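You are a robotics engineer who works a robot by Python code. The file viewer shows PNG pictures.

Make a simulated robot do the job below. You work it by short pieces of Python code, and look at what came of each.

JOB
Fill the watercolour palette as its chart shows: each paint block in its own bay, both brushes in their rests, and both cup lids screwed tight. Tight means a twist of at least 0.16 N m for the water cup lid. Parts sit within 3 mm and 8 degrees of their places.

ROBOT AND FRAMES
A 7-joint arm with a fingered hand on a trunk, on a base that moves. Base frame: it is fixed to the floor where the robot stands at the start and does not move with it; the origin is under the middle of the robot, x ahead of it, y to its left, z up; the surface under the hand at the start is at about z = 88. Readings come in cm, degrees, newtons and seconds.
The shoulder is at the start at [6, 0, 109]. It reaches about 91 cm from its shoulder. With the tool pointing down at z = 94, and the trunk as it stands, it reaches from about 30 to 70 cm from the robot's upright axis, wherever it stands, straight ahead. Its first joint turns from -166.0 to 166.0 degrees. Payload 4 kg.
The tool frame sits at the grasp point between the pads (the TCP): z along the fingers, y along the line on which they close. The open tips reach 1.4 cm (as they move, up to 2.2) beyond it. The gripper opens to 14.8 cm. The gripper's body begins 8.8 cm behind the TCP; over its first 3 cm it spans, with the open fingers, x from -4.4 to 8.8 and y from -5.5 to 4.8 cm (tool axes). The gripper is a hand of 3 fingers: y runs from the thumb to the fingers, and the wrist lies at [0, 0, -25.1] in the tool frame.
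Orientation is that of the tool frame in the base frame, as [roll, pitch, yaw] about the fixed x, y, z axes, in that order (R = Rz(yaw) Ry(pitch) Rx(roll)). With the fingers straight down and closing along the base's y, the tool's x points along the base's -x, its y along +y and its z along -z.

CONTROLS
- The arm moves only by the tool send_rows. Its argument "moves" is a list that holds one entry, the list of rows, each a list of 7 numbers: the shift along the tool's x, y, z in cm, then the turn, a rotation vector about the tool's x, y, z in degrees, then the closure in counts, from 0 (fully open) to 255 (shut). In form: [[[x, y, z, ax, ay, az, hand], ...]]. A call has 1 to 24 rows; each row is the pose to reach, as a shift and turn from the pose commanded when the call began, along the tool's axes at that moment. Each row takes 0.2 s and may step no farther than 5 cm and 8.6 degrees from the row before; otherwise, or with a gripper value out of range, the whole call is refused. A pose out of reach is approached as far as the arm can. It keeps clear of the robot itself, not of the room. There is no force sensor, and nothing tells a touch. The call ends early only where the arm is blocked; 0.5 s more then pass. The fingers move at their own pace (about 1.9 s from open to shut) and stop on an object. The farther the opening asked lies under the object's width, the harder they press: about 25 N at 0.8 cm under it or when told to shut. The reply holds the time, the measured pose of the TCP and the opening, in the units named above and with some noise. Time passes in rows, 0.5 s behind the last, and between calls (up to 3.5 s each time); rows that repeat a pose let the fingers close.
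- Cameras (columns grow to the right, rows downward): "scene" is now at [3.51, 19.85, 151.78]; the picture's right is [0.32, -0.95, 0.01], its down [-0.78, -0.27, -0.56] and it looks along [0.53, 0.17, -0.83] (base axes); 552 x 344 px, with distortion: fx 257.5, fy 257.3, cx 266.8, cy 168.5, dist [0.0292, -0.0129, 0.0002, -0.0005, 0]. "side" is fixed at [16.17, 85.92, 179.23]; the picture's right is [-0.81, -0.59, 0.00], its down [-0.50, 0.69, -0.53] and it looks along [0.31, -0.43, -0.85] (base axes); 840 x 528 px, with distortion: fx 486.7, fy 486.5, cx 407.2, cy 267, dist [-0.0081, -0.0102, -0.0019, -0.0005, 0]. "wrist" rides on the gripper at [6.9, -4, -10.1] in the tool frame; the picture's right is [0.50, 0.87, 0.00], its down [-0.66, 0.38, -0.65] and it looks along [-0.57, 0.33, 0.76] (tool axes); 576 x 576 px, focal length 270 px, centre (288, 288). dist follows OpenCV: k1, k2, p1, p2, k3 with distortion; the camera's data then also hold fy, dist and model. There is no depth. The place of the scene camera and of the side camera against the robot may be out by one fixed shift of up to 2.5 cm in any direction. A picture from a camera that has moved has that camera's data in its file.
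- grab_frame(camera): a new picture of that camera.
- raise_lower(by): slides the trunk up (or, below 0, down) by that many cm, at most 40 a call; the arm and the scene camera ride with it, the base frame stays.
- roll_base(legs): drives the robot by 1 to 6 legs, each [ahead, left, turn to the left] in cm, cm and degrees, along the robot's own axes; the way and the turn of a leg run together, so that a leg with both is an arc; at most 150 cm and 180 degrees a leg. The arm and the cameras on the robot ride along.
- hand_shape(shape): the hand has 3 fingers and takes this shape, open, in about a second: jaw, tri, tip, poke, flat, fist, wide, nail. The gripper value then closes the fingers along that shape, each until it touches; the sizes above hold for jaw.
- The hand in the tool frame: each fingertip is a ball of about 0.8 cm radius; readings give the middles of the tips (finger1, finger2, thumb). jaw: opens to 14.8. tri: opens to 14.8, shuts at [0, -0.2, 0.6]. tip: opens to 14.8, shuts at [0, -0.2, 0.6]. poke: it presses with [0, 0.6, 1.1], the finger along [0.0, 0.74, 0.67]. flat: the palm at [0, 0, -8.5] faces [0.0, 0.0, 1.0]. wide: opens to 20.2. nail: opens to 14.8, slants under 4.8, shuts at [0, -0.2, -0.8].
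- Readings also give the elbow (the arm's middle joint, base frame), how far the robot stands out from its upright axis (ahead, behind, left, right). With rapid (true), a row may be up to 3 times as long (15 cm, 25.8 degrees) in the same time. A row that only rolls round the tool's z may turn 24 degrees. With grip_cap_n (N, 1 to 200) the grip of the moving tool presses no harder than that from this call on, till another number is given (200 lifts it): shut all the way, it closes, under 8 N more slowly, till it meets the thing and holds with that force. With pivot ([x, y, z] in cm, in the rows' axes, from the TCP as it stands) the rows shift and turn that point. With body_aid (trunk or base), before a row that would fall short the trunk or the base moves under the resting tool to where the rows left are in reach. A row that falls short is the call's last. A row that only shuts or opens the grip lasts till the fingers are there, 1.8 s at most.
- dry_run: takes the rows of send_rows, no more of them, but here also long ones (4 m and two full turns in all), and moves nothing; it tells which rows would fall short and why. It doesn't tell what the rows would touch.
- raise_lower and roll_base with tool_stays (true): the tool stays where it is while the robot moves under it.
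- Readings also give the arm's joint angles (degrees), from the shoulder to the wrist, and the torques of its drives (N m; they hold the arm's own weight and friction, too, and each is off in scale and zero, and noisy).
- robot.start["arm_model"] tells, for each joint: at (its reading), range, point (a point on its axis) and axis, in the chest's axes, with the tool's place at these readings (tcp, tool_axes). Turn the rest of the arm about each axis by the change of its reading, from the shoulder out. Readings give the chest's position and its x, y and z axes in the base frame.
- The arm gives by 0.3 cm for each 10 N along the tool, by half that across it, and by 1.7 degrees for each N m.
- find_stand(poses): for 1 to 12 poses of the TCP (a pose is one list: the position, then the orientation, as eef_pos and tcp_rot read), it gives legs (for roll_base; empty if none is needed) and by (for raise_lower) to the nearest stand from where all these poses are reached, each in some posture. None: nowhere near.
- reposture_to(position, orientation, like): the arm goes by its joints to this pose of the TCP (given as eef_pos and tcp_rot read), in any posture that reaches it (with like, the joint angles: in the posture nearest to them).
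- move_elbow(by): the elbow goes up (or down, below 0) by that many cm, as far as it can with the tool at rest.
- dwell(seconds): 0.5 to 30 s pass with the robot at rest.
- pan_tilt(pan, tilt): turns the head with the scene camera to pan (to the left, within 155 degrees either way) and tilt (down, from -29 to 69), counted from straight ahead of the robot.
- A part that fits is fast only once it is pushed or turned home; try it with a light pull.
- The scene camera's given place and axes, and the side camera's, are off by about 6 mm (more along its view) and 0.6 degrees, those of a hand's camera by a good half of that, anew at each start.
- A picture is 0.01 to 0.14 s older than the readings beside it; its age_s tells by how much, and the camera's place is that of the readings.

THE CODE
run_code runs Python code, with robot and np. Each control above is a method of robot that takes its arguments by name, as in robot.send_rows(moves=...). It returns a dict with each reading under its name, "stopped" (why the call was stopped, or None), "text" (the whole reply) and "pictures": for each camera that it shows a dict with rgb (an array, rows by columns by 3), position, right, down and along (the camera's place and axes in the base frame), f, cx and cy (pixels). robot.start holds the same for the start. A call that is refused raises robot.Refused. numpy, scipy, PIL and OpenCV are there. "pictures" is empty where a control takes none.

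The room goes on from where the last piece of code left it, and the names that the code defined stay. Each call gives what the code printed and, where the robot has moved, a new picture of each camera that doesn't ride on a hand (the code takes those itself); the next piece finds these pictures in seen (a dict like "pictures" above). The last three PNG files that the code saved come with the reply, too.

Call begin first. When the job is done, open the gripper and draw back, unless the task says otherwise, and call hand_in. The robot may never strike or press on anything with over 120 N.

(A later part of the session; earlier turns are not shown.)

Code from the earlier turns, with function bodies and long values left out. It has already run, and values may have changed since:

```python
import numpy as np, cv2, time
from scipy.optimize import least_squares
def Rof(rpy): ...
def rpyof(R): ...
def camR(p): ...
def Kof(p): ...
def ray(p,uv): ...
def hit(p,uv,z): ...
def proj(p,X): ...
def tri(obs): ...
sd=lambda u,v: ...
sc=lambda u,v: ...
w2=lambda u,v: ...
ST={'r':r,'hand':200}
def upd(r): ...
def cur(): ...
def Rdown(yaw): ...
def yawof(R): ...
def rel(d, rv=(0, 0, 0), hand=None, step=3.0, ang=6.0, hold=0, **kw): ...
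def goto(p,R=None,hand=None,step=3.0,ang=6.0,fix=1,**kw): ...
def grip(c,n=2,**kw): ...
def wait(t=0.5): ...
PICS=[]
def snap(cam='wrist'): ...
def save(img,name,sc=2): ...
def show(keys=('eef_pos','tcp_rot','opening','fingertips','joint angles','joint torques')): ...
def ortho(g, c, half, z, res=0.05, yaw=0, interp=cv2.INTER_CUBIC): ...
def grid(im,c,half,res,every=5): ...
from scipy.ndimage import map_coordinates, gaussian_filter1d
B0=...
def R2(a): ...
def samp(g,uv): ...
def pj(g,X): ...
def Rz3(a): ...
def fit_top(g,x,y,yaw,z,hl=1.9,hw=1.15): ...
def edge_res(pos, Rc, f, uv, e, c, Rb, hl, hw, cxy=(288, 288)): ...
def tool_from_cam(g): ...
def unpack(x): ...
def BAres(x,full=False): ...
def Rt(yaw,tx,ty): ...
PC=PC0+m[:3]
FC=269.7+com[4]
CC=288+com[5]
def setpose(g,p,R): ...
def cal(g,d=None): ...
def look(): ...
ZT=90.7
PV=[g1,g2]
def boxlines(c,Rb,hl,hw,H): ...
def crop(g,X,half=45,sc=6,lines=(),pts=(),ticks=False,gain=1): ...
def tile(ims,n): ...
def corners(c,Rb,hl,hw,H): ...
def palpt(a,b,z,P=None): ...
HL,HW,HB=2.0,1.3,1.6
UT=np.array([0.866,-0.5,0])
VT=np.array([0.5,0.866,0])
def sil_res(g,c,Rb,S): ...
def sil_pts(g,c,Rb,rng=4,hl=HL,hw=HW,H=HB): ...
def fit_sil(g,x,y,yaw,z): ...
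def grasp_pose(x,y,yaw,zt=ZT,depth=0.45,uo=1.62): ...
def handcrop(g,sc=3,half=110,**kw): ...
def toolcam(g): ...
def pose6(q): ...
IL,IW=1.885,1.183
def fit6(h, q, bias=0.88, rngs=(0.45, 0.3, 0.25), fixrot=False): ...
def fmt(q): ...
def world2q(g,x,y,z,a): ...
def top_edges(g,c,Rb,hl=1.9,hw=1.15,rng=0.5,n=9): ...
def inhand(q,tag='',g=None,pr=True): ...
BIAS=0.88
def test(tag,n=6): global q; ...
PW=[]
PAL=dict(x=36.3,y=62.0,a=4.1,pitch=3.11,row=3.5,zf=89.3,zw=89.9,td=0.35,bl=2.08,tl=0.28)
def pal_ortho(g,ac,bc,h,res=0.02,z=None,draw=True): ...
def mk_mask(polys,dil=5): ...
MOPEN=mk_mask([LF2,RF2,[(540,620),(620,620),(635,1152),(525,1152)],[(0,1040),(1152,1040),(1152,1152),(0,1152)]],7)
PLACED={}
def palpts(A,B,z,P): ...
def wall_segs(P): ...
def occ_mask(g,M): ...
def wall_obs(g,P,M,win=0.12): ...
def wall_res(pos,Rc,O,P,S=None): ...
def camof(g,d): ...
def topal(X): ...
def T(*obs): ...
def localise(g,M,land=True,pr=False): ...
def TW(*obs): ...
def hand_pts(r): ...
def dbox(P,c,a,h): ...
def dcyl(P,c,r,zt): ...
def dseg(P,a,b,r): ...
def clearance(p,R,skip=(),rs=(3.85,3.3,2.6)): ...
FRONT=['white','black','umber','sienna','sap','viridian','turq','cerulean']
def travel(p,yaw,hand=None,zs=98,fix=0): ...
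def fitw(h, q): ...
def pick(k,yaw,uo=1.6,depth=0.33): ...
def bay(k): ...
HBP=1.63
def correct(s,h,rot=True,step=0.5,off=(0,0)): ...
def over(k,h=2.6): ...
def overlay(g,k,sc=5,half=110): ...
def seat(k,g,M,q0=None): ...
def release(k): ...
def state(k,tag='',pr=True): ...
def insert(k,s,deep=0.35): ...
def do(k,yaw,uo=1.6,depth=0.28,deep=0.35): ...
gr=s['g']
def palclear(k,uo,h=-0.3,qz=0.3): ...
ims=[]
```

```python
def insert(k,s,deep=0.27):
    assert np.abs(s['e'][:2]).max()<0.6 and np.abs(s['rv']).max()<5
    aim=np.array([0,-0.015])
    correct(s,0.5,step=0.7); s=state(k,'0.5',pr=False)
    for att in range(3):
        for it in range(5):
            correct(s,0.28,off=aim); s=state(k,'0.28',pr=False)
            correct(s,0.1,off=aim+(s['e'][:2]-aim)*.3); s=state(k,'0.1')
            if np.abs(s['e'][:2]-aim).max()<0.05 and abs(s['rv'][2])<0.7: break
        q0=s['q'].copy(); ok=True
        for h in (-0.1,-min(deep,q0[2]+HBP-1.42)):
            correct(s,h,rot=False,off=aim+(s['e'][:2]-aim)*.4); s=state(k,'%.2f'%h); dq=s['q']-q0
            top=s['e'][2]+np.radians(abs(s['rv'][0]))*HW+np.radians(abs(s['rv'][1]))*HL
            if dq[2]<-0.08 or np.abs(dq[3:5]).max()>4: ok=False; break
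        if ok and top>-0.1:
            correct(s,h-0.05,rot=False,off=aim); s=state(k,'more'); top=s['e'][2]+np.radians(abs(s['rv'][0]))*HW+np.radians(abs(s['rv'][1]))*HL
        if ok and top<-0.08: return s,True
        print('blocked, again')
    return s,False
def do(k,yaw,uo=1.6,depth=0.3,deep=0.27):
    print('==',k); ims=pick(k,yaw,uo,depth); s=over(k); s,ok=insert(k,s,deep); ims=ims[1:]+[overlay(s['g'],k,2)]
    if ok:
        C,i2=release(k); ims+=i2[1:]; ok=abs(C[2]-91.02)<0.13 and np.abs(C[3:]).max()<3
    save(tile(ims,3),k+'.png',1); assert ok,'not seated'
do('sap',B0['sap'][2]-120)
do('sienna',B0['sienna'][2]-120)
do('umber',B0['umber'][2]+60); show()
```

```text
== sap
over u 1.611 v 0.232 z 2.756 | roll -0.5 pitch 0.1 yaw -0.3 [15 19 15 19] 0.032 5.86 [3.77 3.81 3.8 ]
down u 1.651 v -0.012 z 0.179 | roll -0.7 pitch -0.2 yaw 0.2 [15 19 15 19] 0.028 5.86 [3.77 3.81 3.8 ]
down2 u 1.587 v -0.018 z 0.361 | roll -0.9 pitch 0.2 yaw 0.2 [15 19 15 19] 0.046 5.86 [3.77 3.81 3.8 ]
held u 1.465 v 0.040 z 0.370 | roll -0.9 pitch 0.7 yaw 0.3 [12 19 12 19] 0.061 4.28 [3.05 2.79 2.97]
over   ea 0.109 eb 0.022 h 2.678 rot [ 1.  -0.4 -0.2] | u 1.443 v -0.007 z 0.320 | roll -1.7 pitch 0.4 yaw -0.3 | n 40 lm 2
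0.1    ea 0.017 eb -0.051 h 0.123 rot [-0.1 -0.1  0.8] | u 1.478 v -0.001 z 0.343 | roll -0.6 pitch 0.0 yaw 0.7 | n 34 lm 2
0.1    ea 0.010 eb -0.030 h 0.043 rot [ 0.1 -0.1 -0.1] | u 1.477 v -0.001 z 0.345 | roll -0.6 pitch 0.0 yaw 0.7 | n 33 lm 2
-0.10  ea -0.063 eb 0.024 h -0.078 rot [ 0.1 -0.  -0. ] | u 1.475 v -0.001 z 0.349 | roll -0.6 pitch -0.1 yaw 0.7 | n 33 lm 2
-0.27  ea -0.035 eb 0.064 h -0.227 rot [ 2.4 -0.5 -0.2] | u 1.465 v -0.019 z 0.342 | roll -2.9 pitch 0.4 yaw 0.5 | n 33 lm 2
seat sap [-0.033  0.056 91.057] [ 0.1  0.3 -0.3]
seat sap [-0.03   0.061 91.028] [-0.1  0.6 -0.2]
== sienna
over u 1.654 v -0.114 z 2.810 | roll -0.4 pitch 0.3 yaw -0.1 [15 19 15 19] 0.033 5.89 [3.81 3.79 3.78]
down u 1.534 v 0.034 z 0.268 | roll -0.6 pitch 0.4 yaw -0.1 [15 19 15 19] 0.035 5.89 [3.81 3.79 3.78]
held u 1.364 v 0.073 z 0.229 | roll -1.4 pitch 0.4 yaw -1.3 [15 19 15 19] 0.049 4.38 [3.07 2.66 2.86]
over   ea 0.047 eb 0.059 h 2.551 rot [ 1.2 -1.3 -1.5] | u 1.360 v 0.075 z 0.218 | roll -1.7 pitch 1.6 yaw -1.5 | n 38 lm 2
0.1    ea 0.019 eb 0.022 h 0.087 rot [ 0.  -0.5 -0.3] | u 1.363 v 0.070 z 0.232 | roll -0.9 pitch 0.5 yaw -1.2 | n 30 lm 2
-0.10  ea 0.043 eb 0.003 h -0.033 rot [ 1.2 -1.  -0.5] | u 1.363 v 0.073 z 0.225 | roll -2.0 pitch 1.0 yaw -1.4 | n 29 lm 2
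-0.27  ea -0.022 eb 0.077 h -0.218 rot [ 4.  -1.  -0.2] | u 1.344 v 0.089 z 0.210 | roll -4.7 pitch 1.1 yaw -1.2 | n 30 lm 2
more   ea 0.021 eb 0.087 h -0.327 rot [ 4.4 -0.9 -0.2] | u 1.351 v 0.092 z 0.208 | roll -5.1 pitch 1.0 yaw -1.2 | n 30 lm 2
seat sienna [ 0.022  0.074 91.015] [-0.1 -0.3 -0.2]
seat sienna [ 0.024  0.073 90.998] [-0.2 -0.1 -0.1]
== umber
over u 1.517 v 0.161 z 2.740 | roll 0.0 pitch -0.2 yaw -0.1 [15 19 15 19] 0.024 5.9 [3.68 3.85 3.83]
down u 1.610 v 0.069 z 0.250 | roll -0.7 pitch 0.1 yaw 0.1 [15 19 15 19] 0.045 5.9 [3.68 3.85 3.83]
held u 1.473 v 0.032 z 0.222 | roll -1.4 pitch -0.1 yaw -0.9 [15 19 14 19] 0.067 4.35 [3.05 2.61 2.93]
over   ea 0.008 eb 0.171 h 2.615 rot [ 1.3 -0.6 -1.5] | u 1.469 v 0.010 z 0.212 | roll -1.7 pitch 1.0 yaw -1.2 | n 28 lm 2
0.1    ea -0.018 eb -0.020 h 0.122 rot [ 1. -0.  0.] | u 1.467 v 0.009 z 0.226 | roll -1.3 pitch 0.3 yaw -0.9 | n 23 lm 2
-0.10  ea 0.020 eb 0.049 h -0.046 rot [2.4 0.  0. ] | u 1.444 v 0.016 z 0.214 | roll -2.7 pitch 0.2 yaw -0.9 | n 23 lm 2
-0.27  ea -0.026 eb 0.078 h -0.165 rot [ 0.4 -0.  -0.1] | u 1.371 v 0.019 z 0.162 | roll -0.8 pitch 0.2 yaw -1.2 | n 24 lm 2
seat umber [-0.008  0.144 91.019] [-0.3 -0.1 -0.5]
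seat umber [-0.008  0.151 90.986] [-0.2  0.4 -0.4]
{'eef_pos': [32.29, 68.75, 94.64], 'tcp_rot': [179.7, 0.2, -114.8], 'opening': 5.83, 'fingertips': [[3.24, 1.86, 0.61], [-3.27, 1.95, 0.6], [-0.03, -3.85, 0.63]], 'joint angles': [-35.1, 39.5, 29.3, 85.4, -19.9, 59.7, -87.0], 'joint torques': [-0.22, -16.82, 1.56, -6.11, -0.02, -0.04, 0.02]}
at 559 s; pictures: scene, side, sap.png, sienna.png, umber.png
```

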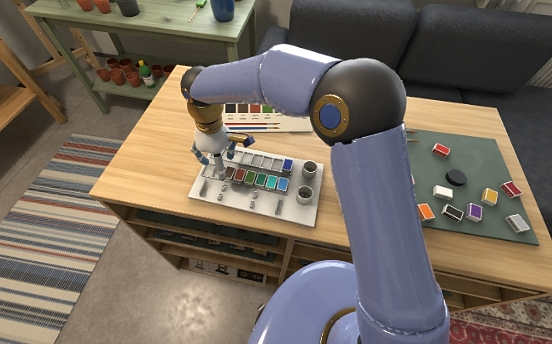

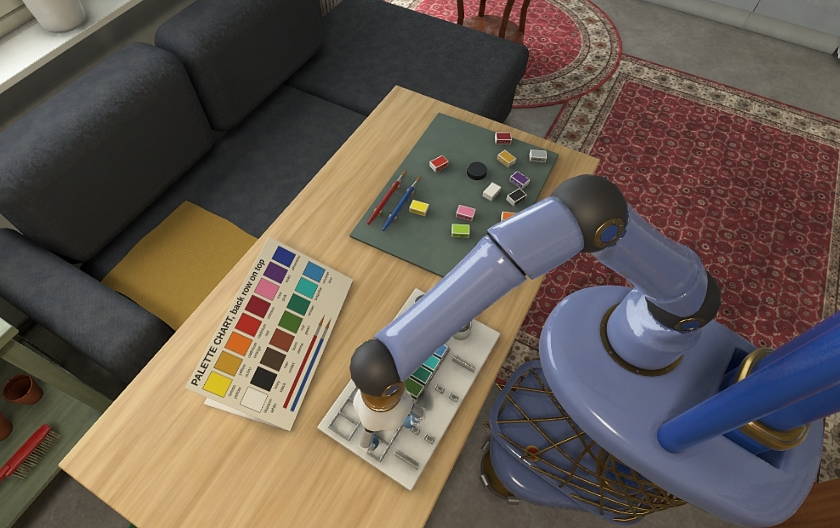

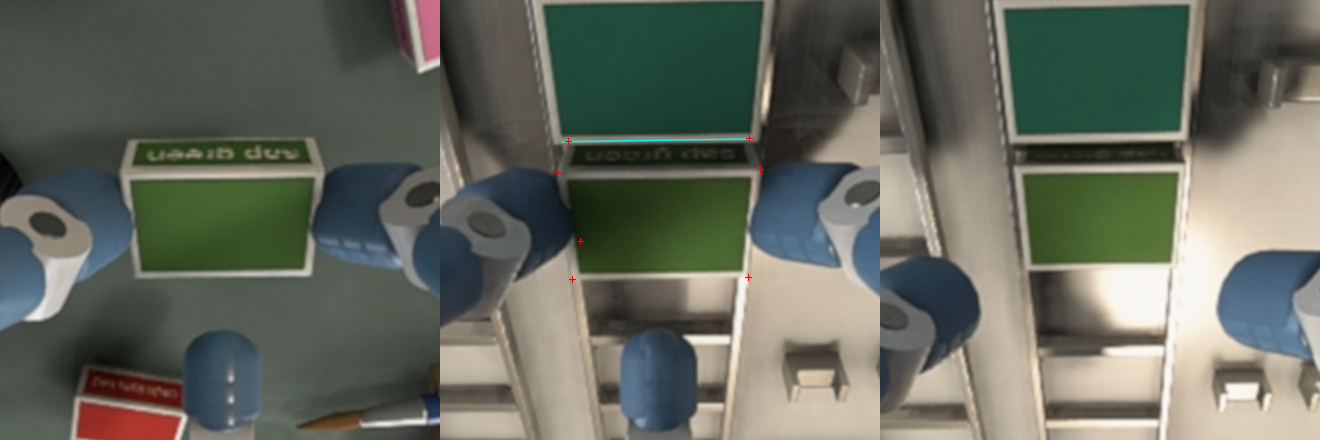

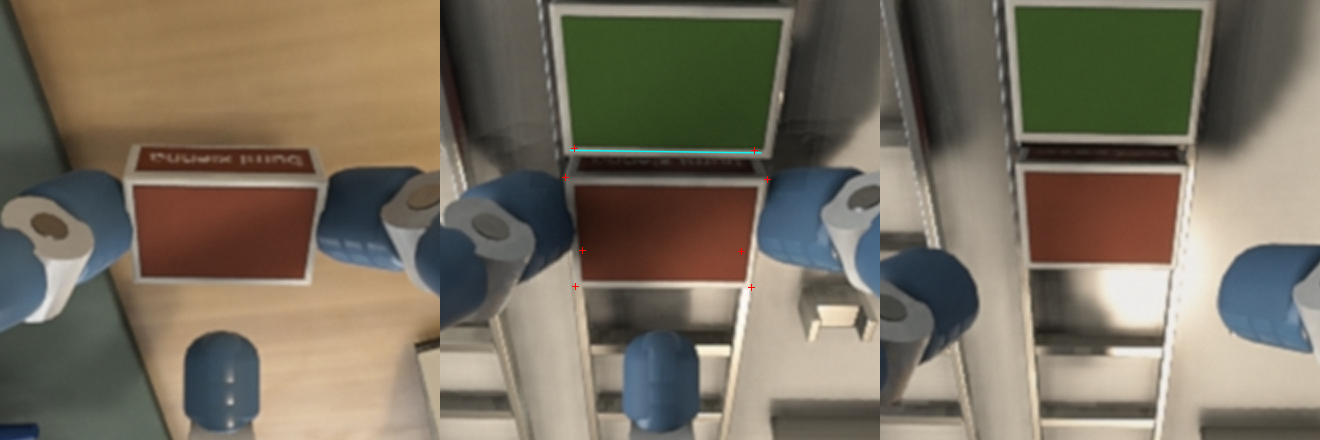

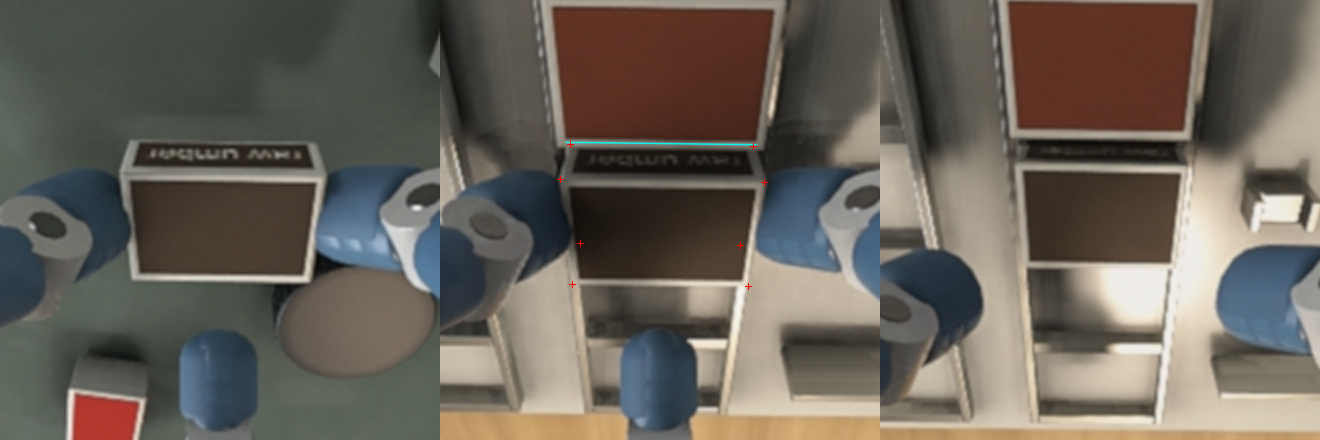

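```python
def survey(poses):
    G=[]
    for pos,yaw in poses:
        travel(pos,yaw,zs=97); g=look(); G.append(g)
    return G
def seats(G,upd_=True):
    acc={}
    for g in G:
        localise(g,MOPEN,land=False); print(g['id'],g['loc']['n'],g['loc']['d'],g['loc']['sd'][:3])
        for k,(x,y,a,z) in PLACED.items():
            if k=='white': continue
            c=np.array([x,y,z]); uv=pj(g,np.array(corners(c,Rz3(a),HL,HW,0)[:4])); ui=np.round(uv).astype(int)
            if ui.min()<4 or ui.max()>571 or MOPEN[ui[:,1],ui[:,0]].any() or np.linalg.norm(c-g['position'])>22: continue
            f=fit_top(g,x,y,a,91.02)
            if f and f['n']>=38: acc.setdefault(k,[]).append(np.r_[topal(np.r_[f['q'][:2],0])[:2]-bay(k),f['q'][2]-PAL['a']])
    for k,v in acc.items():
        v=np.array(v); mm=np.median(v,0); print(k,len(v),mm,v.std(0),'was',topal(np.array(PLACED[k])[[0,1,3]])-np.r_[bay(k),0])
        if upd_: PLACED[k]=(*palpt(bay(k)[0]+mm[0],bay(k)[1]+mm[1],0)[:2],PAL['a']+mm[2],91.02)
G=survey([((36,71,97),64),((36,63,97),64),((36,56,97),64),((40,55,98),-26),((40,61,97),-26),((40,68,97),-26)])
seats(G)
save(np.vstack([pal_ortho(G[i],0,0,(6.5,13.2),z=91.02,draw=False) for i in (4,)]+[pal_ortho(G[4],0,0,(6.5,13.2))]),'a.png',1)
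```

```text
220 35 [-0.009 -0.03   0.039 -0.012 -0.007  0.023] [0.014 0.015 0.028]
221 43 [ 0.009  0.06   0.009  0.006 -0.012 -0.018] [0.013 0.014 0.026]
222 32 [ 0.047  0.017  0.03  -0.017 -0.011  0.013] [0.014 0.015 0.032]
223 32 [ 0.039 -0.034  0.029 -0.095 -0.024 -0.004] [0.019 0.023 0.036]
224 45 [ 0.021 -0.027 -0.041  0.036 -0.022  0.029] [0.013 0.015 0.023]
225 58 [ 0.025 -0.054  0.016 -0.022  0.014  0.021] [0.013 0.013 0.017]
umber 1 [-0.09   0.022 -0.339] [0. 0. 0.] was [-0.008  0.148 91.003]
viridian 1 [-0.059 -0.032 -0.091] [0. 0. 0.] was [-0.     0.039 90.991]
ultra 1 [ 0.07  -0.029 -0.445] [0. 0. 0.] was [ 0.021 -0.002 91.064]
cerulean 2 [-0.011 -0.064  0.137] [0.018 0.027 0.029] was [ 0.052  0.006 91.04 ]
at 571 s; pictures: scene, side, a.png
```

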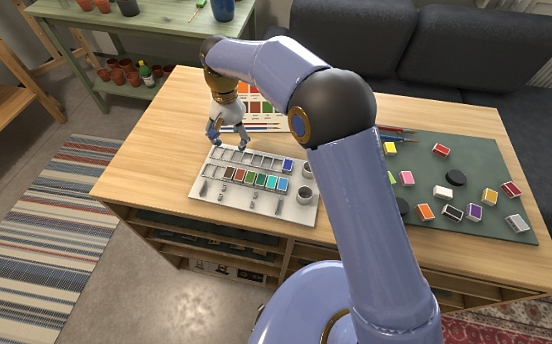

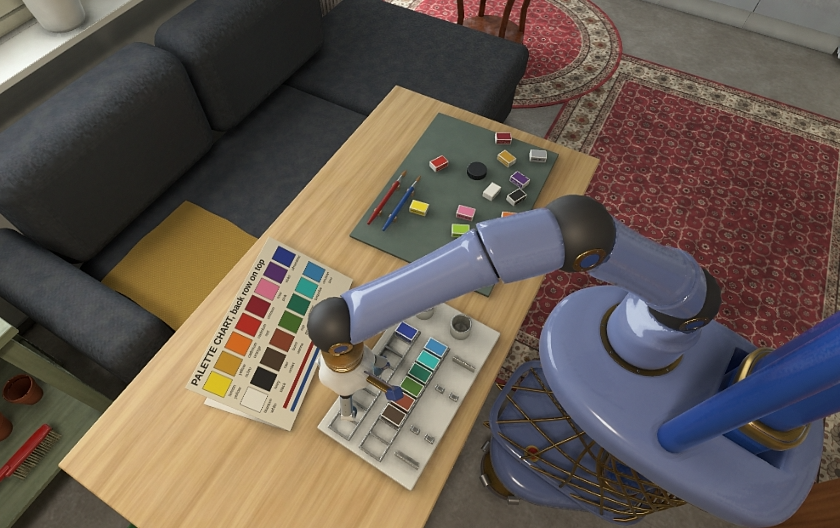

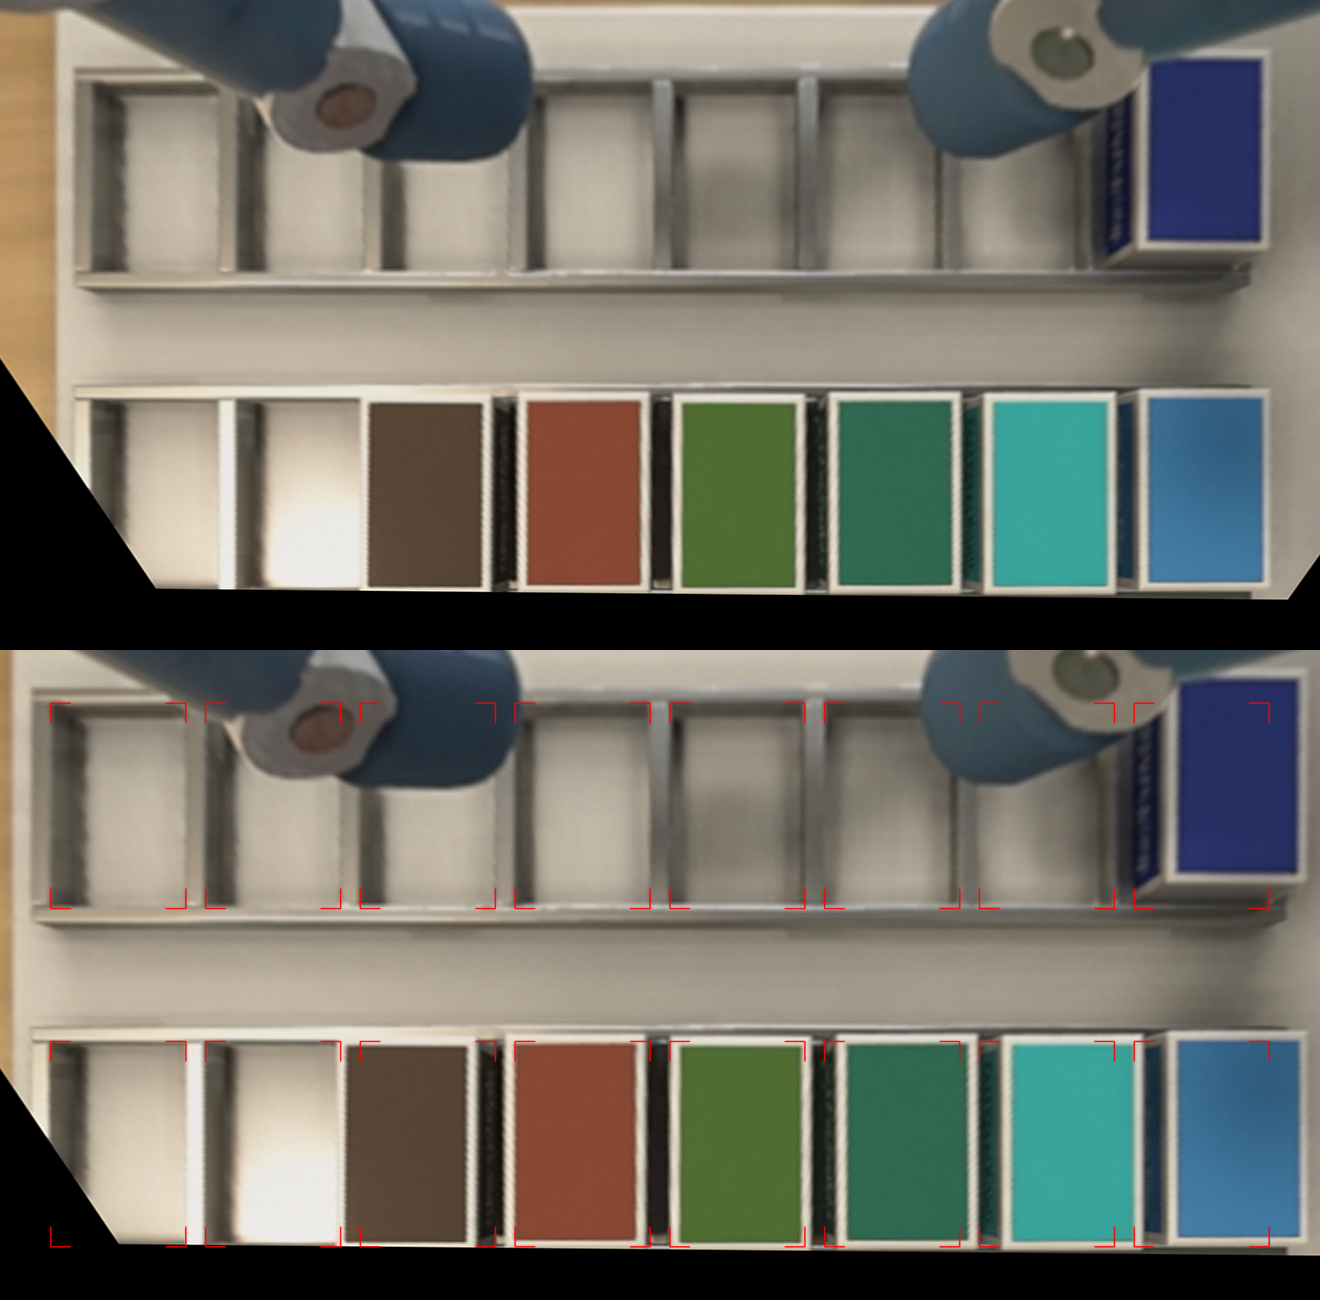

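```python
ZP=91.02
def lm_obs(g,M,rng=0.35):
    LM=[]
    for k,(x,y,a,z) in PLACED.items():
        if k=='white': continue
        c=np.array([x,y,z]); dep=(c-g['position'])@g['along']
        if dep<4 or dep>22: continue
        ui=np.round(pj(g,c)).astype(int)
        if ui.min()<5 or ui.max()>570 or M[ui[1],ui[0]]: continue
        E,col=top_edges(g,c,Rz3(a),IL-.04,IW-.04,rng,n=7)
        E=[(e,uv) for e,uv in E if not M[int(uv[1]),int(uv[0])]]
        if len(E)>=12: LM.append((k,np.array([e for e,_ in E]),np.array([u for _,u in E])))
    return LM
SURV=[]
def joint(G,M=MOPEN,freez=True):
    global ZP
    ks=[k for k in PLACED if k!='white']; S=wall_segs(PAL)
    Dg=np.array([g.get('loc',{}).get('d',np.zeros(6)) for g in G])
    for it in range(2):
        OO=[wall_obs(cal(g,Dg[i]),PAL,M,0.1) for i,g in enumerate(G)]
        LL=[[l for l in lm_obs(g,M) if l[0] in g.setdefault('have',set(PLACED))] for g in G]
        def res(x):
            z=x[0]; Q=x[1:1+3*len(ks)].reshape(-1,3); Dd=x[1+3*len(ks):].reshape(-1,6); r=[]
            for i,g in enumerate(G):
                pos,Rc=camof(g,Dd[i])
                if len(OO[i]): r.append(wall_res(pos,Rc,OO[i],PAL,S)*OO[i][:,3]/0.02)
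                for k,e,uv in LL[i]:
                    qk=Q[ks.index(k)]; r.append((edge_res(pos,Rc,FC,uv,e,palpt(bay(k)[0]+qk[0],bay(k)[1]+qk[1],z),Rz3(PAL['a']+qk[2]),IL,IW,(CC,CC))-BIAS)/0.9)
            return np.concatenate(r+[(Dd/[.06,.06,.06,.08,.08,.08]).ravel(),(Q/[.1,.1,2]).ravel(),[(z-ZP)/(0.3 if freez else 0.001)]])
        o=least_squares(res,np.r_[ZP,np.zeros(3*len(ks)),Dg.ravel()],loss='soft_l1'); x=o.x; ZP=x[0]; Q=x[1:1+3*len(ks)].reshape(-1,3); Dg=x[1+3*len(ks):].reshape(-1,6)
        for k,qk in zip(ks,Q): PLACED[k]=(*palpt(bay(k)[0]+qk[0],bay(k)[1]+qk[1],0)[:2],PAL['a']+qk[2],ZP)
    for g,d in zip(G,Dg): g['loc']=dict(d=d); cal(g,d)
    print('z',round(ZP,3),{k:(qk.round(2).tolist(),sum(l[0]==k for L in LL for l in L)) for k,qk in zip(ks,Q)})
G+=survey([((36,66,97),-26),((36,57,97),-26),((33,68,96),64)])
joint(G)
```

```text
z 91.109 {'ultra': ([0.07, -0.03, -0.48], 3), 'cerulean': ([0.05, -0.04, 0.06], 5), 'turq': ([-0.03, -0.04, -0.06], 6), 'viridian': ([-0.0, -0.05, 0.01], 7), 'sap': ([-0.04, -0.04, -0.15], 8), 'sienna': ([0.0, -0.04, 0.02], 8), 'umber': ([-0.03, 0.02, -0.31], 8)}
at 578 s; pictures: scene, side
```

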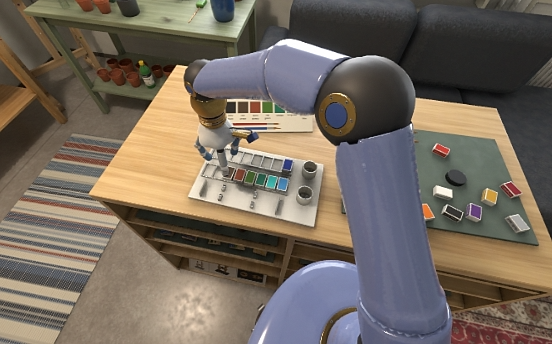

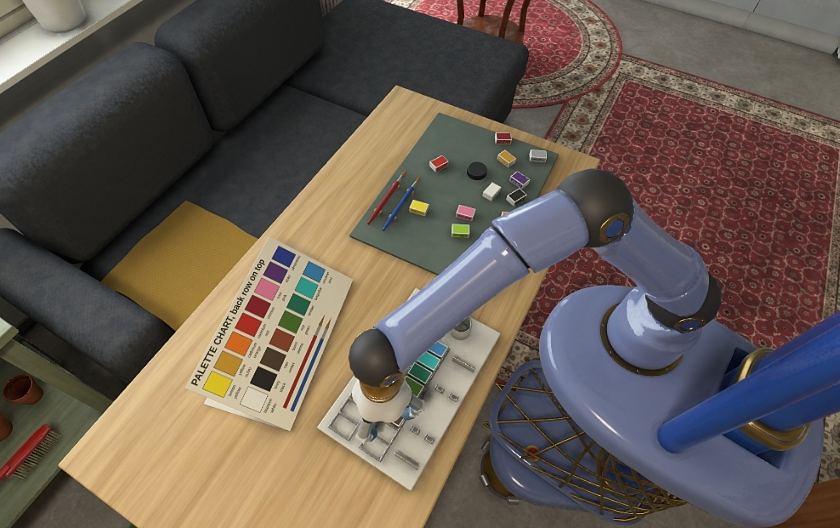

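```python
REL=[g for g in PICS if 'loc' in g and 'n' in g['loc'] and g['r']['opening']>5.5 and g not in G] if False else [g for g in PICS if 'loc' in g and g['r']['opening']>5.5 and g['id'] not in [x['id'] for x in G]]
order=['ultra','cerulean','turq','viridian','sap','sienna','umber']; print(len(REL))
for i,g in enumerate(REL): g['have']=set(order[:i//2+1])
ALLP=dict(PLACED); rows=[]
for i,g in enumerate(REL):
    k=order[i//2]; PLACED.clear(); PLACED.update({kk:ALLP[kk] for kk in g['have']})
    localise(g,MOPEN,land=False); x,y,a,z=ALLP[k]; qt=world2q(g,x,y,z,a); q,_=inhand(qt,g=g,pr=False)
    rows.append(np.r_[np.linalg.norm(qt[:3]-PC)/np.linalg.norm(q[:3]-PC),(q-qt)[:3]@UT,(q-qt)[:3]@VT,(q-qt)[2:]]); print(k,rows[-1])
PLACED.clear(); PLACED.update(ALLP); print(np.mean(rows,0))
```

```text
14
ultra [ 0.995 -0.037  0.049  0.051 -0.643 -0.221 -0.217]
ultra [ 0.997 -0.021  0.044  0.039  0.01   0.37  -0.185]
cerulean [ 1.    -0.011 -0.014 -0.007 -0.928 -0.462  0.111]
cerulean [ 0.996 -0.039 -0.02   0.046 -0.832 -0.731  0.052]
turq [ 0.997 -0.03  -0.024  0.03  -0.683 -0.724  0.273]
turq [ 0.994 -0.046 -0.014  0.076 -0.697  0.077 -0.122]
viridian [ 0.994 -0.063 -0.014  0.066 -0.457  0.274 -0.078]
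viridian [ 0.993 -0.062 -0.016  0.082 -0.521 -0.292  0.101]
sap [ 0.996 -0.06  -0.006  0.033 -0.783 -0.29  -0.106]
sap [ 0.995 -0.045 -0.013  0.066 -0.523 -0.572  0.021]
sienna [ 0.993 -0.055 -0.01   0.072 -0.582  0.335 -0.132]
sienna [ 0.994 -0.041 -0.017  0.077 -0.46   0.116  0.015]
umber [ 0.994 -0.048 -0.01   0.062 -0.425  0.166 -0.075]
umber [ 0.993 -0.04  -0.016  0.089 -0.517 -0.418  0.096]
[ 0.995 -0.043 -0.006  0.056 -0.574 -0.169 -0.018]
at 578 s; pictures: none, as the robot has not moved
```

```python
IL,IW=1.875,1.182; ROLL0=0.0
joint(G); SURV=list(G)
def release(k):
    grip(163,n=3); g=look(); im=handcrop(g,2)
    rel([0,0,-2.2],step=0.6); grip(152); ims=[im]; C=[]; gs=[]
    a0,b0=bay(k); X0=palpt(a0,b0,ZP)
    for d in (None,UT*-1.5+[0,0,-2]):
        if d is not None: rel(d)
        g=look(); M=MOPEN.copy(); X=np.array(corners(X0,Rz3(PAL['a']),HL+.05,HW+.05,1.1)); cv2.fillConvexPoly(M,cv2.convexHull(np.round(pj(g,X)).astype(np.int32)),1)
        localise(g,M); c,rv=seat(k,g,M,world2q(g,*X0,PAL['a'])); C.append(np.r_[c,rv]); gs.append(g)
    C=np.mean(C,0); PLACED[k]=(C[0],C[1],PAL['a']+C[5],ZP); ims.append(crop(g,C[:3],110,2))
    if abs(C[2]-ZP)<0.13 and k!='white':
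        SURV.extend(gs); joint(SURV,freez=False)
    return C,ims
def do(k,yaw,uo=1.6,depth=0.3,deep=0.27):
    print('==',k); ims=pick(k,yaw,uo,depth); s=over(k); s,ok=insert(k,s,deep); ims=ims[1:]+[overlay(s['g'],k,2)]
    if ok:
        C,i2=release(k); ims+=i2[1:]; ok=abs(C[2]-ZP)<0.13 and np.abs(C[3:]).max()<3
    save(tile(ims,3),k+'.png',1); assert ok,'not seated'
import re,inspect
def insert(k,s,deep=0.27):
    assert np.abs(s['e'][:2]).max()<0.6 and np.abs(s['rv']).max()<5
    aim=np.array([0,0.005])
    correct(s,0.5,step=0.7); s=state(k,'0.5',pr=False)
    for att in range(3):
        for it in range(5):
            correct(s,0.28,off=aim); s=state(k,'0.28',pr=False)
            correct(s,0.1,off=aim+(s['e'][:2]-aim)*.3); s=state(k,'0.1')
            if np.abs(s['e'][:2]-aim).max()<0.05 and abs(s['rv'][2])<0.7: break
        q0=s['q'].copy(); ok=True
        for h in (-0.1,-min(deep,q0[2]+HBP-1.42)):
            correct(s,h,rot=False,off=aim+(s['e'][:2]-aim)*.4); s=state(k,'%.2f'%h); dq=s['q']-q0
            top=s['e'][2]+np.radians(abs(s['rv'][0]))*HW+np.radians(abs(s['rv'][1]))*HL
            if dq[2]<-0.08 or np.abs(dq[3:5]).max()>4: ok=False; break
        if ok and top>-0.1:
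            correct(s,h-0.05,rot=False,off=aim); s=state(k,'more'); top=s['e'][2]+np.radians(abs(s['rv'][0]))*HW+np.radians(abs(s['rv'][1]))*HL
        if ok and top<-0.08: return s,True
        print('blocked, again')
    return s,False
t=time.time(); do('black',B0['black'][2]-120); show(); print(time.time()-t)
```

```text
z 91.123 {'ultra': ([0.06, -0.03, -0.48], 3), 'cerulean': ([0.05, -0.03, 0.07], 5), 'turq': ([-0.02, -0.04, -0.06], 6), 'viridian': ([-0.0, -0.05, 0.02], 7), 'sap': ([-0.04, -0.04, -0.16], 8), 'sienna': ([0.01, -0.04, 0.03], 8), 'umber': ([-0.03, 0.01, -0.33], 8)}
== black
over u 1.516 v -0.062 z 2.893 | roll -0.5 pitch 0.0 yaw -0.3 [15 19 15 19] 0.047 5.83 [3.74 3.81 3.85]
down u 1.660 v -0.061 z 0.230 | roll -0.3 pitch -0.1 yaw -0.2 [15 19 15 19] 0.018 5.83 [3.74 3.81 3.85]
held u 1.547 v -0.020 z 0.175 | roll -1.4 pitch -0.2 yaw -0.4 [15 19 15 19] 0.037 4.59 [3.05 2.71 2.9 ]
over   ea -0.049 eb -0.018 h 2.689 rot [ 1.8 -0.4 -0.7] | u 1.542 v -0.035 z 0.162 | roll -1.7 pitch 0.6 yaw -0.6 | n 22 lm 2
0.1    ea 0.033 eb 0.003 h 0.081 rot [1.1 0.1 0.5] | u 1.536 v -0.035 z 0.183 | roll -1.2 pitch -0.1 yaw -0.4 | n 15 lm 2
-0.10  ea -0.029 eb -0.017 h -0.079 rot [1.3 0.1 0.2] | u 1.523 v -0.037 z 0.173 | roll -1.5 pitch -0.2 yaw -0.6 | n 12 lm 2
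-0.27  ea 0.007 eb 0.050 h -0.304 rot [1.1 0.2 0.5] | u 1.535 v -0.035 z 0.184 | roll -1.2 pitch -0.2 yaw -0.3 | n 13 lm 2
seat black [ 0.005 -0.006 91.084] [-0.5  0.  -0.1]
seat black [ 0.013 -0.012 91.087] [-0.8  0.6  0.2]
z 91.123 {'ultra': ([0.06, -0.03, -0.47], 3), 'cerulean': ([0.05, -0.03, 0.07], 5), 'turq': ([-0.02, -0.04, -0.07], 6), 'viridian': ([-0.0, -0.05, 0.01], 7), 'sap': ([-0.04, -0.04, -0.16], 8), 'sienna': ([0.01, -0.04, -0.01], 9), 'umber': ([-0.03, 0.02, -0.34], 10), 'black': ([0.01, -0.02, -0.03], 2)}
{'eef_pos': [32.0, 72.33, 95.69], 'tcp_rot': [-179.9, -0.1, -115.1], 'opening': 5.95, 'fingertips': [[3.25, 1.96, 0.61], [-3.3, 1.93, 0.56], [-0.02, -3.79, 0.61]], 'joint angles': [-38.9, 43.9, 30.3, 76.1, -21.9, 65.5, -84.3], 'joint torques': [-0.23, -17.78, 1.73, -6.17, -0.02, -0.05, 0.02]}
59.91351890563965
at 613 s; pictures: scene, side, black.png
```

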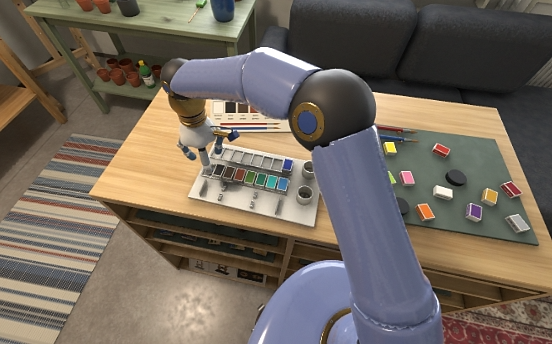

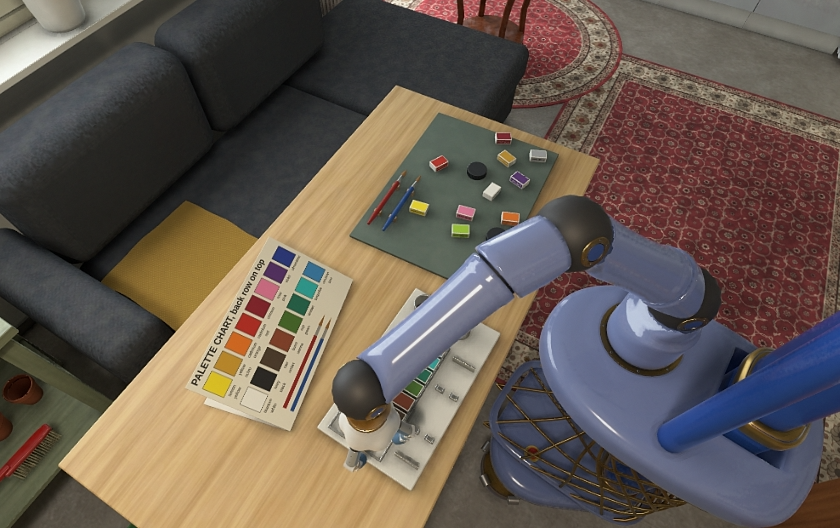

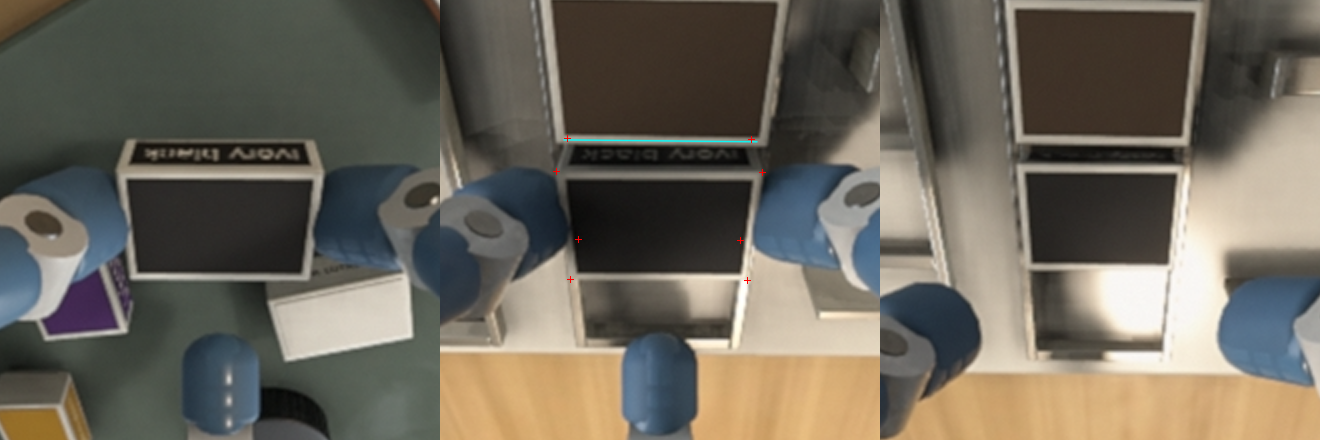

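```python
RIM=0.04
def outl_segs(bottom=True):
    S=[]  # (p0,p1) in block coords (x=v, y=u, z up from the paint top)
    for a,b in ((-1.85,-0.7),(-0.6,0.6),(0.7,1.85)):
        S.append(([a,HW,-RIM],[b,HW,-RIM],'nt')); S.append(([a,-HW,-RIM],[b,-HW,-RIM],'ft'))
        if bottom: S.append(([a,HW,-HBP],[b,HW,-HBP],'nb'))
    for sx in(-1,1):
        for a,b in ((-1.2,-0.5),(-0.4,0.4),(0.5,1.2)): S.append(([sx*HL,a,-RIM],[sx*HL,b,-RIM],'end'))
        S.append(([sx*HL,HW,-0.2],[sx*HL,HW,-0.9],'vert'))
    return S
def white_inhand(g,q,bottom=None,prior=(0.3,0.3,0.3,4,1,3),dbg=False,wins=(4,2.5,1.8),pinch=1.45):
    h=toolcam(g); q0=np.array(q,float); q=q0.copy()
    if bottom is None: bottom=(g['tp'][2]-q[2]-HBP>90.9) or g['tp'][1]<38
    held=g['r']['opening']<5
    for win in wins:
        c,Rb=pose6(q); OB=[]; ts=np.arange(-win-2,win+2.01,0.2)
        for a,b,tag in outl_segs(bottom):
            if held and tag=='end' and abs((a[1]+b[1])/2+q[:3]@UT-pinch)<0.75: continue
            P=pj(h,c+np.array([a,b])@Rb.T); t=P[1]-P[0]; t/=np.linalg.norm(t); n=np.array([t[1],-t[0]])
            uv=P[0]+np.linspace(0,1,14)[:,None,None]*(P[1]-P[0])+ts[None,:,None]*n
            pr=((samp(g,uv)/255)**2.2).mean(0); dd=gaussian_filter1d(pr,2,axis=0,order=1); d=np.linalg.norm(dd,axis=1)/np.linalg.norm(pr.mean(0))*5
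            pk=[j for j in range(10,len(d)-10) if d[j]>=d[j-1] and d[j]>d[j+1] and d[j]>0.07]
            if not pk: continue
            j=max(pk,key=lambda j:d[j]*np.exp(-(ts[j]/win)**2)); j2=0.5*(d[j-1]-d[j+1])/(d[j-1]-2*d[j]+d[j+1])
            OB.append((np.array([a,b]),P.mean(0)+(ts[j]+0.2*j2)*n,min(1,d[j]/0.25),tag))
        def res(q):
            c,Rb=pose6(q); r=[]
            for ab,uv,w,tag in OB:
                P=pj(h,c+ab@Rb.T); t=P[1]-P[0]; t/=np.linalg.norm(t); r.append(w*((uv-P[0])@np.array([t[1],-t[0]]))/0.2)
            return np.r_[r,(q-q0)/prior]
        o=least_squares(res,q,loss='soft_l1'); q=o.x
    if dbg: print([(x[3],round(float(r)*.2,1)) for x,r in zip(OB,o.fun)])
    return q
ids=[g['id'] for g in PICS if 'raw' in g and abs(g['tp'][0]-66.5)<0.5 and abs(g['tp'][1]+2.2)<0.5]; print(ids)
for i in ids:
    g=PICS[i]; q=np.r_[UT*1.55+[0,0,0.3],0,0,0]
    if g['tp'][2]>93 and g['r']['opening']>5: q[2]=2.65
    print(i,round(g['tp'][2]-ZT,2),fmt(white_inhand(g,q,dbg=(i==ids[1]))))
for g in PICS[-40:]:
    if g['tp'][1]<20 and 'raw' in g and g['tp'][2]<94:
        q=np.r_[UT*1.55+[0,0,0.22 if g['tp'][2]<92 or g['r']['opening']<5 else 2.85],0,0,0]; q,_=inhand(q,'colour',g); print('outline',fmt(white_inhand(g,q)))
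```

```text
[28, 29, 30, 31, 32, 33, 34]
28 2.66 u 1.526 v 0.012 z 2.648 | roll 0.0 pitch -0.1 yaw 0.0
[('nt', -0.1), ('ft', 0.4), ('nb', -0.3), ('nt', -0.0), ('ft', 0.2), ('nb', -0.2), ('nt', -0.0), ('ft', 0.1), ('nb', -0.2), ('end', 0.0), ('end', 0.0), ('end', 0.0), ('vert', 0.5), ('end', -0.1), ('end', -0.0), ('end', -0.0), ('vert', -0.6)]
29 0.24 u 1.643 v -0.121 z 0.129 | roll 0.1 pitch -0.1 yaw -0.5
30 0.24 u 1.636 v -0.120 z 0.131 | roll 0.1 pitch -0.1 yaw -0.4
31 0.25 u 1.562 v 0.001 z 0.141 | roll -0.1 pitch 0.0 yaw -0.1
32 0.25 u 1.474 v 0.022 z 0.150 | roll 0.1 pitch -0.1 yaw 0.1
33 3.28 u 1.454 v 0.051 z 0.156 | roll 0.4 pitch 0.6 yaw -0.1
34 8.29 u 1.569 v 0.035 z 0.105 | roll -5.9 pitch -0.0 yaw 0.0
colour u 1.548 v 0.161 z 2.677 | roll 0.5 pitch -0.3 yaw -0.1 [15 19 15 19] 0.023 5.95 [3.8  3.82 3.79]
outline u 1.526 v 0.153 z 2.653 | roll 1.7 pitch 0.0 yaw -0.2
colour u 1.641 v 0.069 z 0.199 | roll -0.3 pitch 0.1 yaw 0.1 [15 19 15 19] 0.042 5.95 [3.8  3.82 3.79]
outline u 1.611 v 0.058 z 0.198 | roll 0.8 pitch 0.2 yaw 0.0
colour u 1.505 v 0.032 z 0.170 | roll -1.0 pitch -0.2 yaw -0.9 [15 19 14 19] 0.071 5.95 [3.8  3.82 3.79]
outline u 1.425 v 0.014 z 0.213 | roll -1.1 pitch -0.3 yaw -0.7
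colour u 1.516 v -0.062 z 2.893 | roll -0.5 pitch 0.0 yaw -0.3 [15 19 15 19] 0.047 5.95 [3.8  3.82 3.79]
outline u 1.499 v -0.053 z 2.894 | roll -1.4 pitch 0.1 yaw -0.2
colour u 1.660 v -0.061 z 0.230 | roll -0.3 pitch -0.1 yaw -0.2 [15 19 15 19] 0.018 5.95 [3.8  3.82 3.79]
outline u 1.545 v -0.053 z 0.215 | roll 2.5 pitch -0.0 yaw -0.2
colour u 1.547 v -0.020 z 0.175 | roll -1.4 pitch -0.2 yaw -0.4 [15 19 15 19] 0.037 5.95 [3.8  3.82 3.79]
outline u 1.387 v 0.004 z 0.249 | roll 1.5 pitch -0.3 yaw -0.2
at 613 s; pictures: none, as the robot has not moved
```

```python
k='white'; x,y,a=B0[k]; yaw=a-300; uo=2.35; p,R=grasp_pose(x,y,yaw,ZT,0.3,uo)
travel(p+[0,0,2.5],yaw,hand=152); g=look(); f=fit_sil(g,x,y,a,ZT-.05)[0]; q=white_inhand(g,world2q(g,f[0],f[1],ZT,f[2])); print(fmt(q))
tgt=UT*uo+[0,0,0.28]; d=q[:3]-tgt; assert np.linalg.norm(d[:2])<0.6 and abs(d[2]-2.5)<0.4
rel(d,[0,0,-q[5]],step=0.8); g=look(); q=white_inhand(g,np.r_[tgt,0,0,0]); print(fmt(q)); ims=[handcrop(toolcam(g),3,pts=corners(*pose6(q),HL,HW,HBP))]
if np.linalg.norm(q[:3]-tgt)>0.13: rel(q[:3]-tgt); g=look(); q=white_inhand(g,np.r_[tgt,0,0,0]); print(fmt(q))
grip(182,n=3,grip_cap_n=3); wait(1.0); g=look(); q=white_inhand(g,q-np.r_[UT*.1,0,0,0]); print(fmt(q))
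rel([0,0,-2.5],step=0.8); g=look(); q=white_inhand(g,q,dbg=True); print(fmt(q)); ims.append(handcrop(toolcam(g),3,pts=corners(*pose6(q),HL,HW,HBP)))
ST['q']=q
travel((52,28,98),-60); travel((50,31,96),PAL['a']+60,zs=96); 
for i in range(3):
    g=look(); q=white_inhand(g,q,dbg=i==0); print(fmt(q))
ims.append(handcrop(toolcam(g),3,pts=corners(*pose6(q),HL,HW,HBP))); ST['q']=q
save(tile(ims,2),'a.png',1)
```

```text
u 2.253 v -0.067 z 2.939 | roll 4.1 pitch 0.4 yaw 0.2
u 2.432 v -0.049 z 0.230 | roll 3.8 pitch 0.1 yaw -0.1
u 2.343 v -0.057 z 0.243 | roll 3.8 pitch 0.3 yaw 0.1
[('nt', 0.0), ('ft', 0.4), ('nb', -0.5), ('nt', -0.1), ('ft', 0.3), ('nb', -0.2), ('nt', -0.0), ('ft', 0.5), ('nb', -0.3), ('end', 0.2), ('end', -0.0), ('vert', 1.2), ('end', -0.2), ('end', 0.0), ('vert', -1.4)]
u 2.344 v -0.061 z 0.296 | roll 2.4 pitch 0.4 yaw 0.2
[('nt', 0.0), ('ft', 0.0), ('nb', -0.1), ('nt', -0.1), ('ft', 0.2), ('nb', -0.2), ('nt', -0.0), ('ft', 0.1), ('nb', -0.0), ('end', 0.2), ('end', -0.2), ('vert', 1.4), ('end', -0.7), ('end', 0.0)]
u 2.282 v -0.080 z 0.407 | roll 2.6 pitch 1.0 yaw 0.2
u 2.282 v -0.080 z 0.409 | roll 2.6 pitch 1.4 yaw 0.0
u 2.282 v -0.079 z 0.409 | roll 2.6 pitch 1.5 yaw -0.1
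at 646 s; pictures: scene, side, a.png
```

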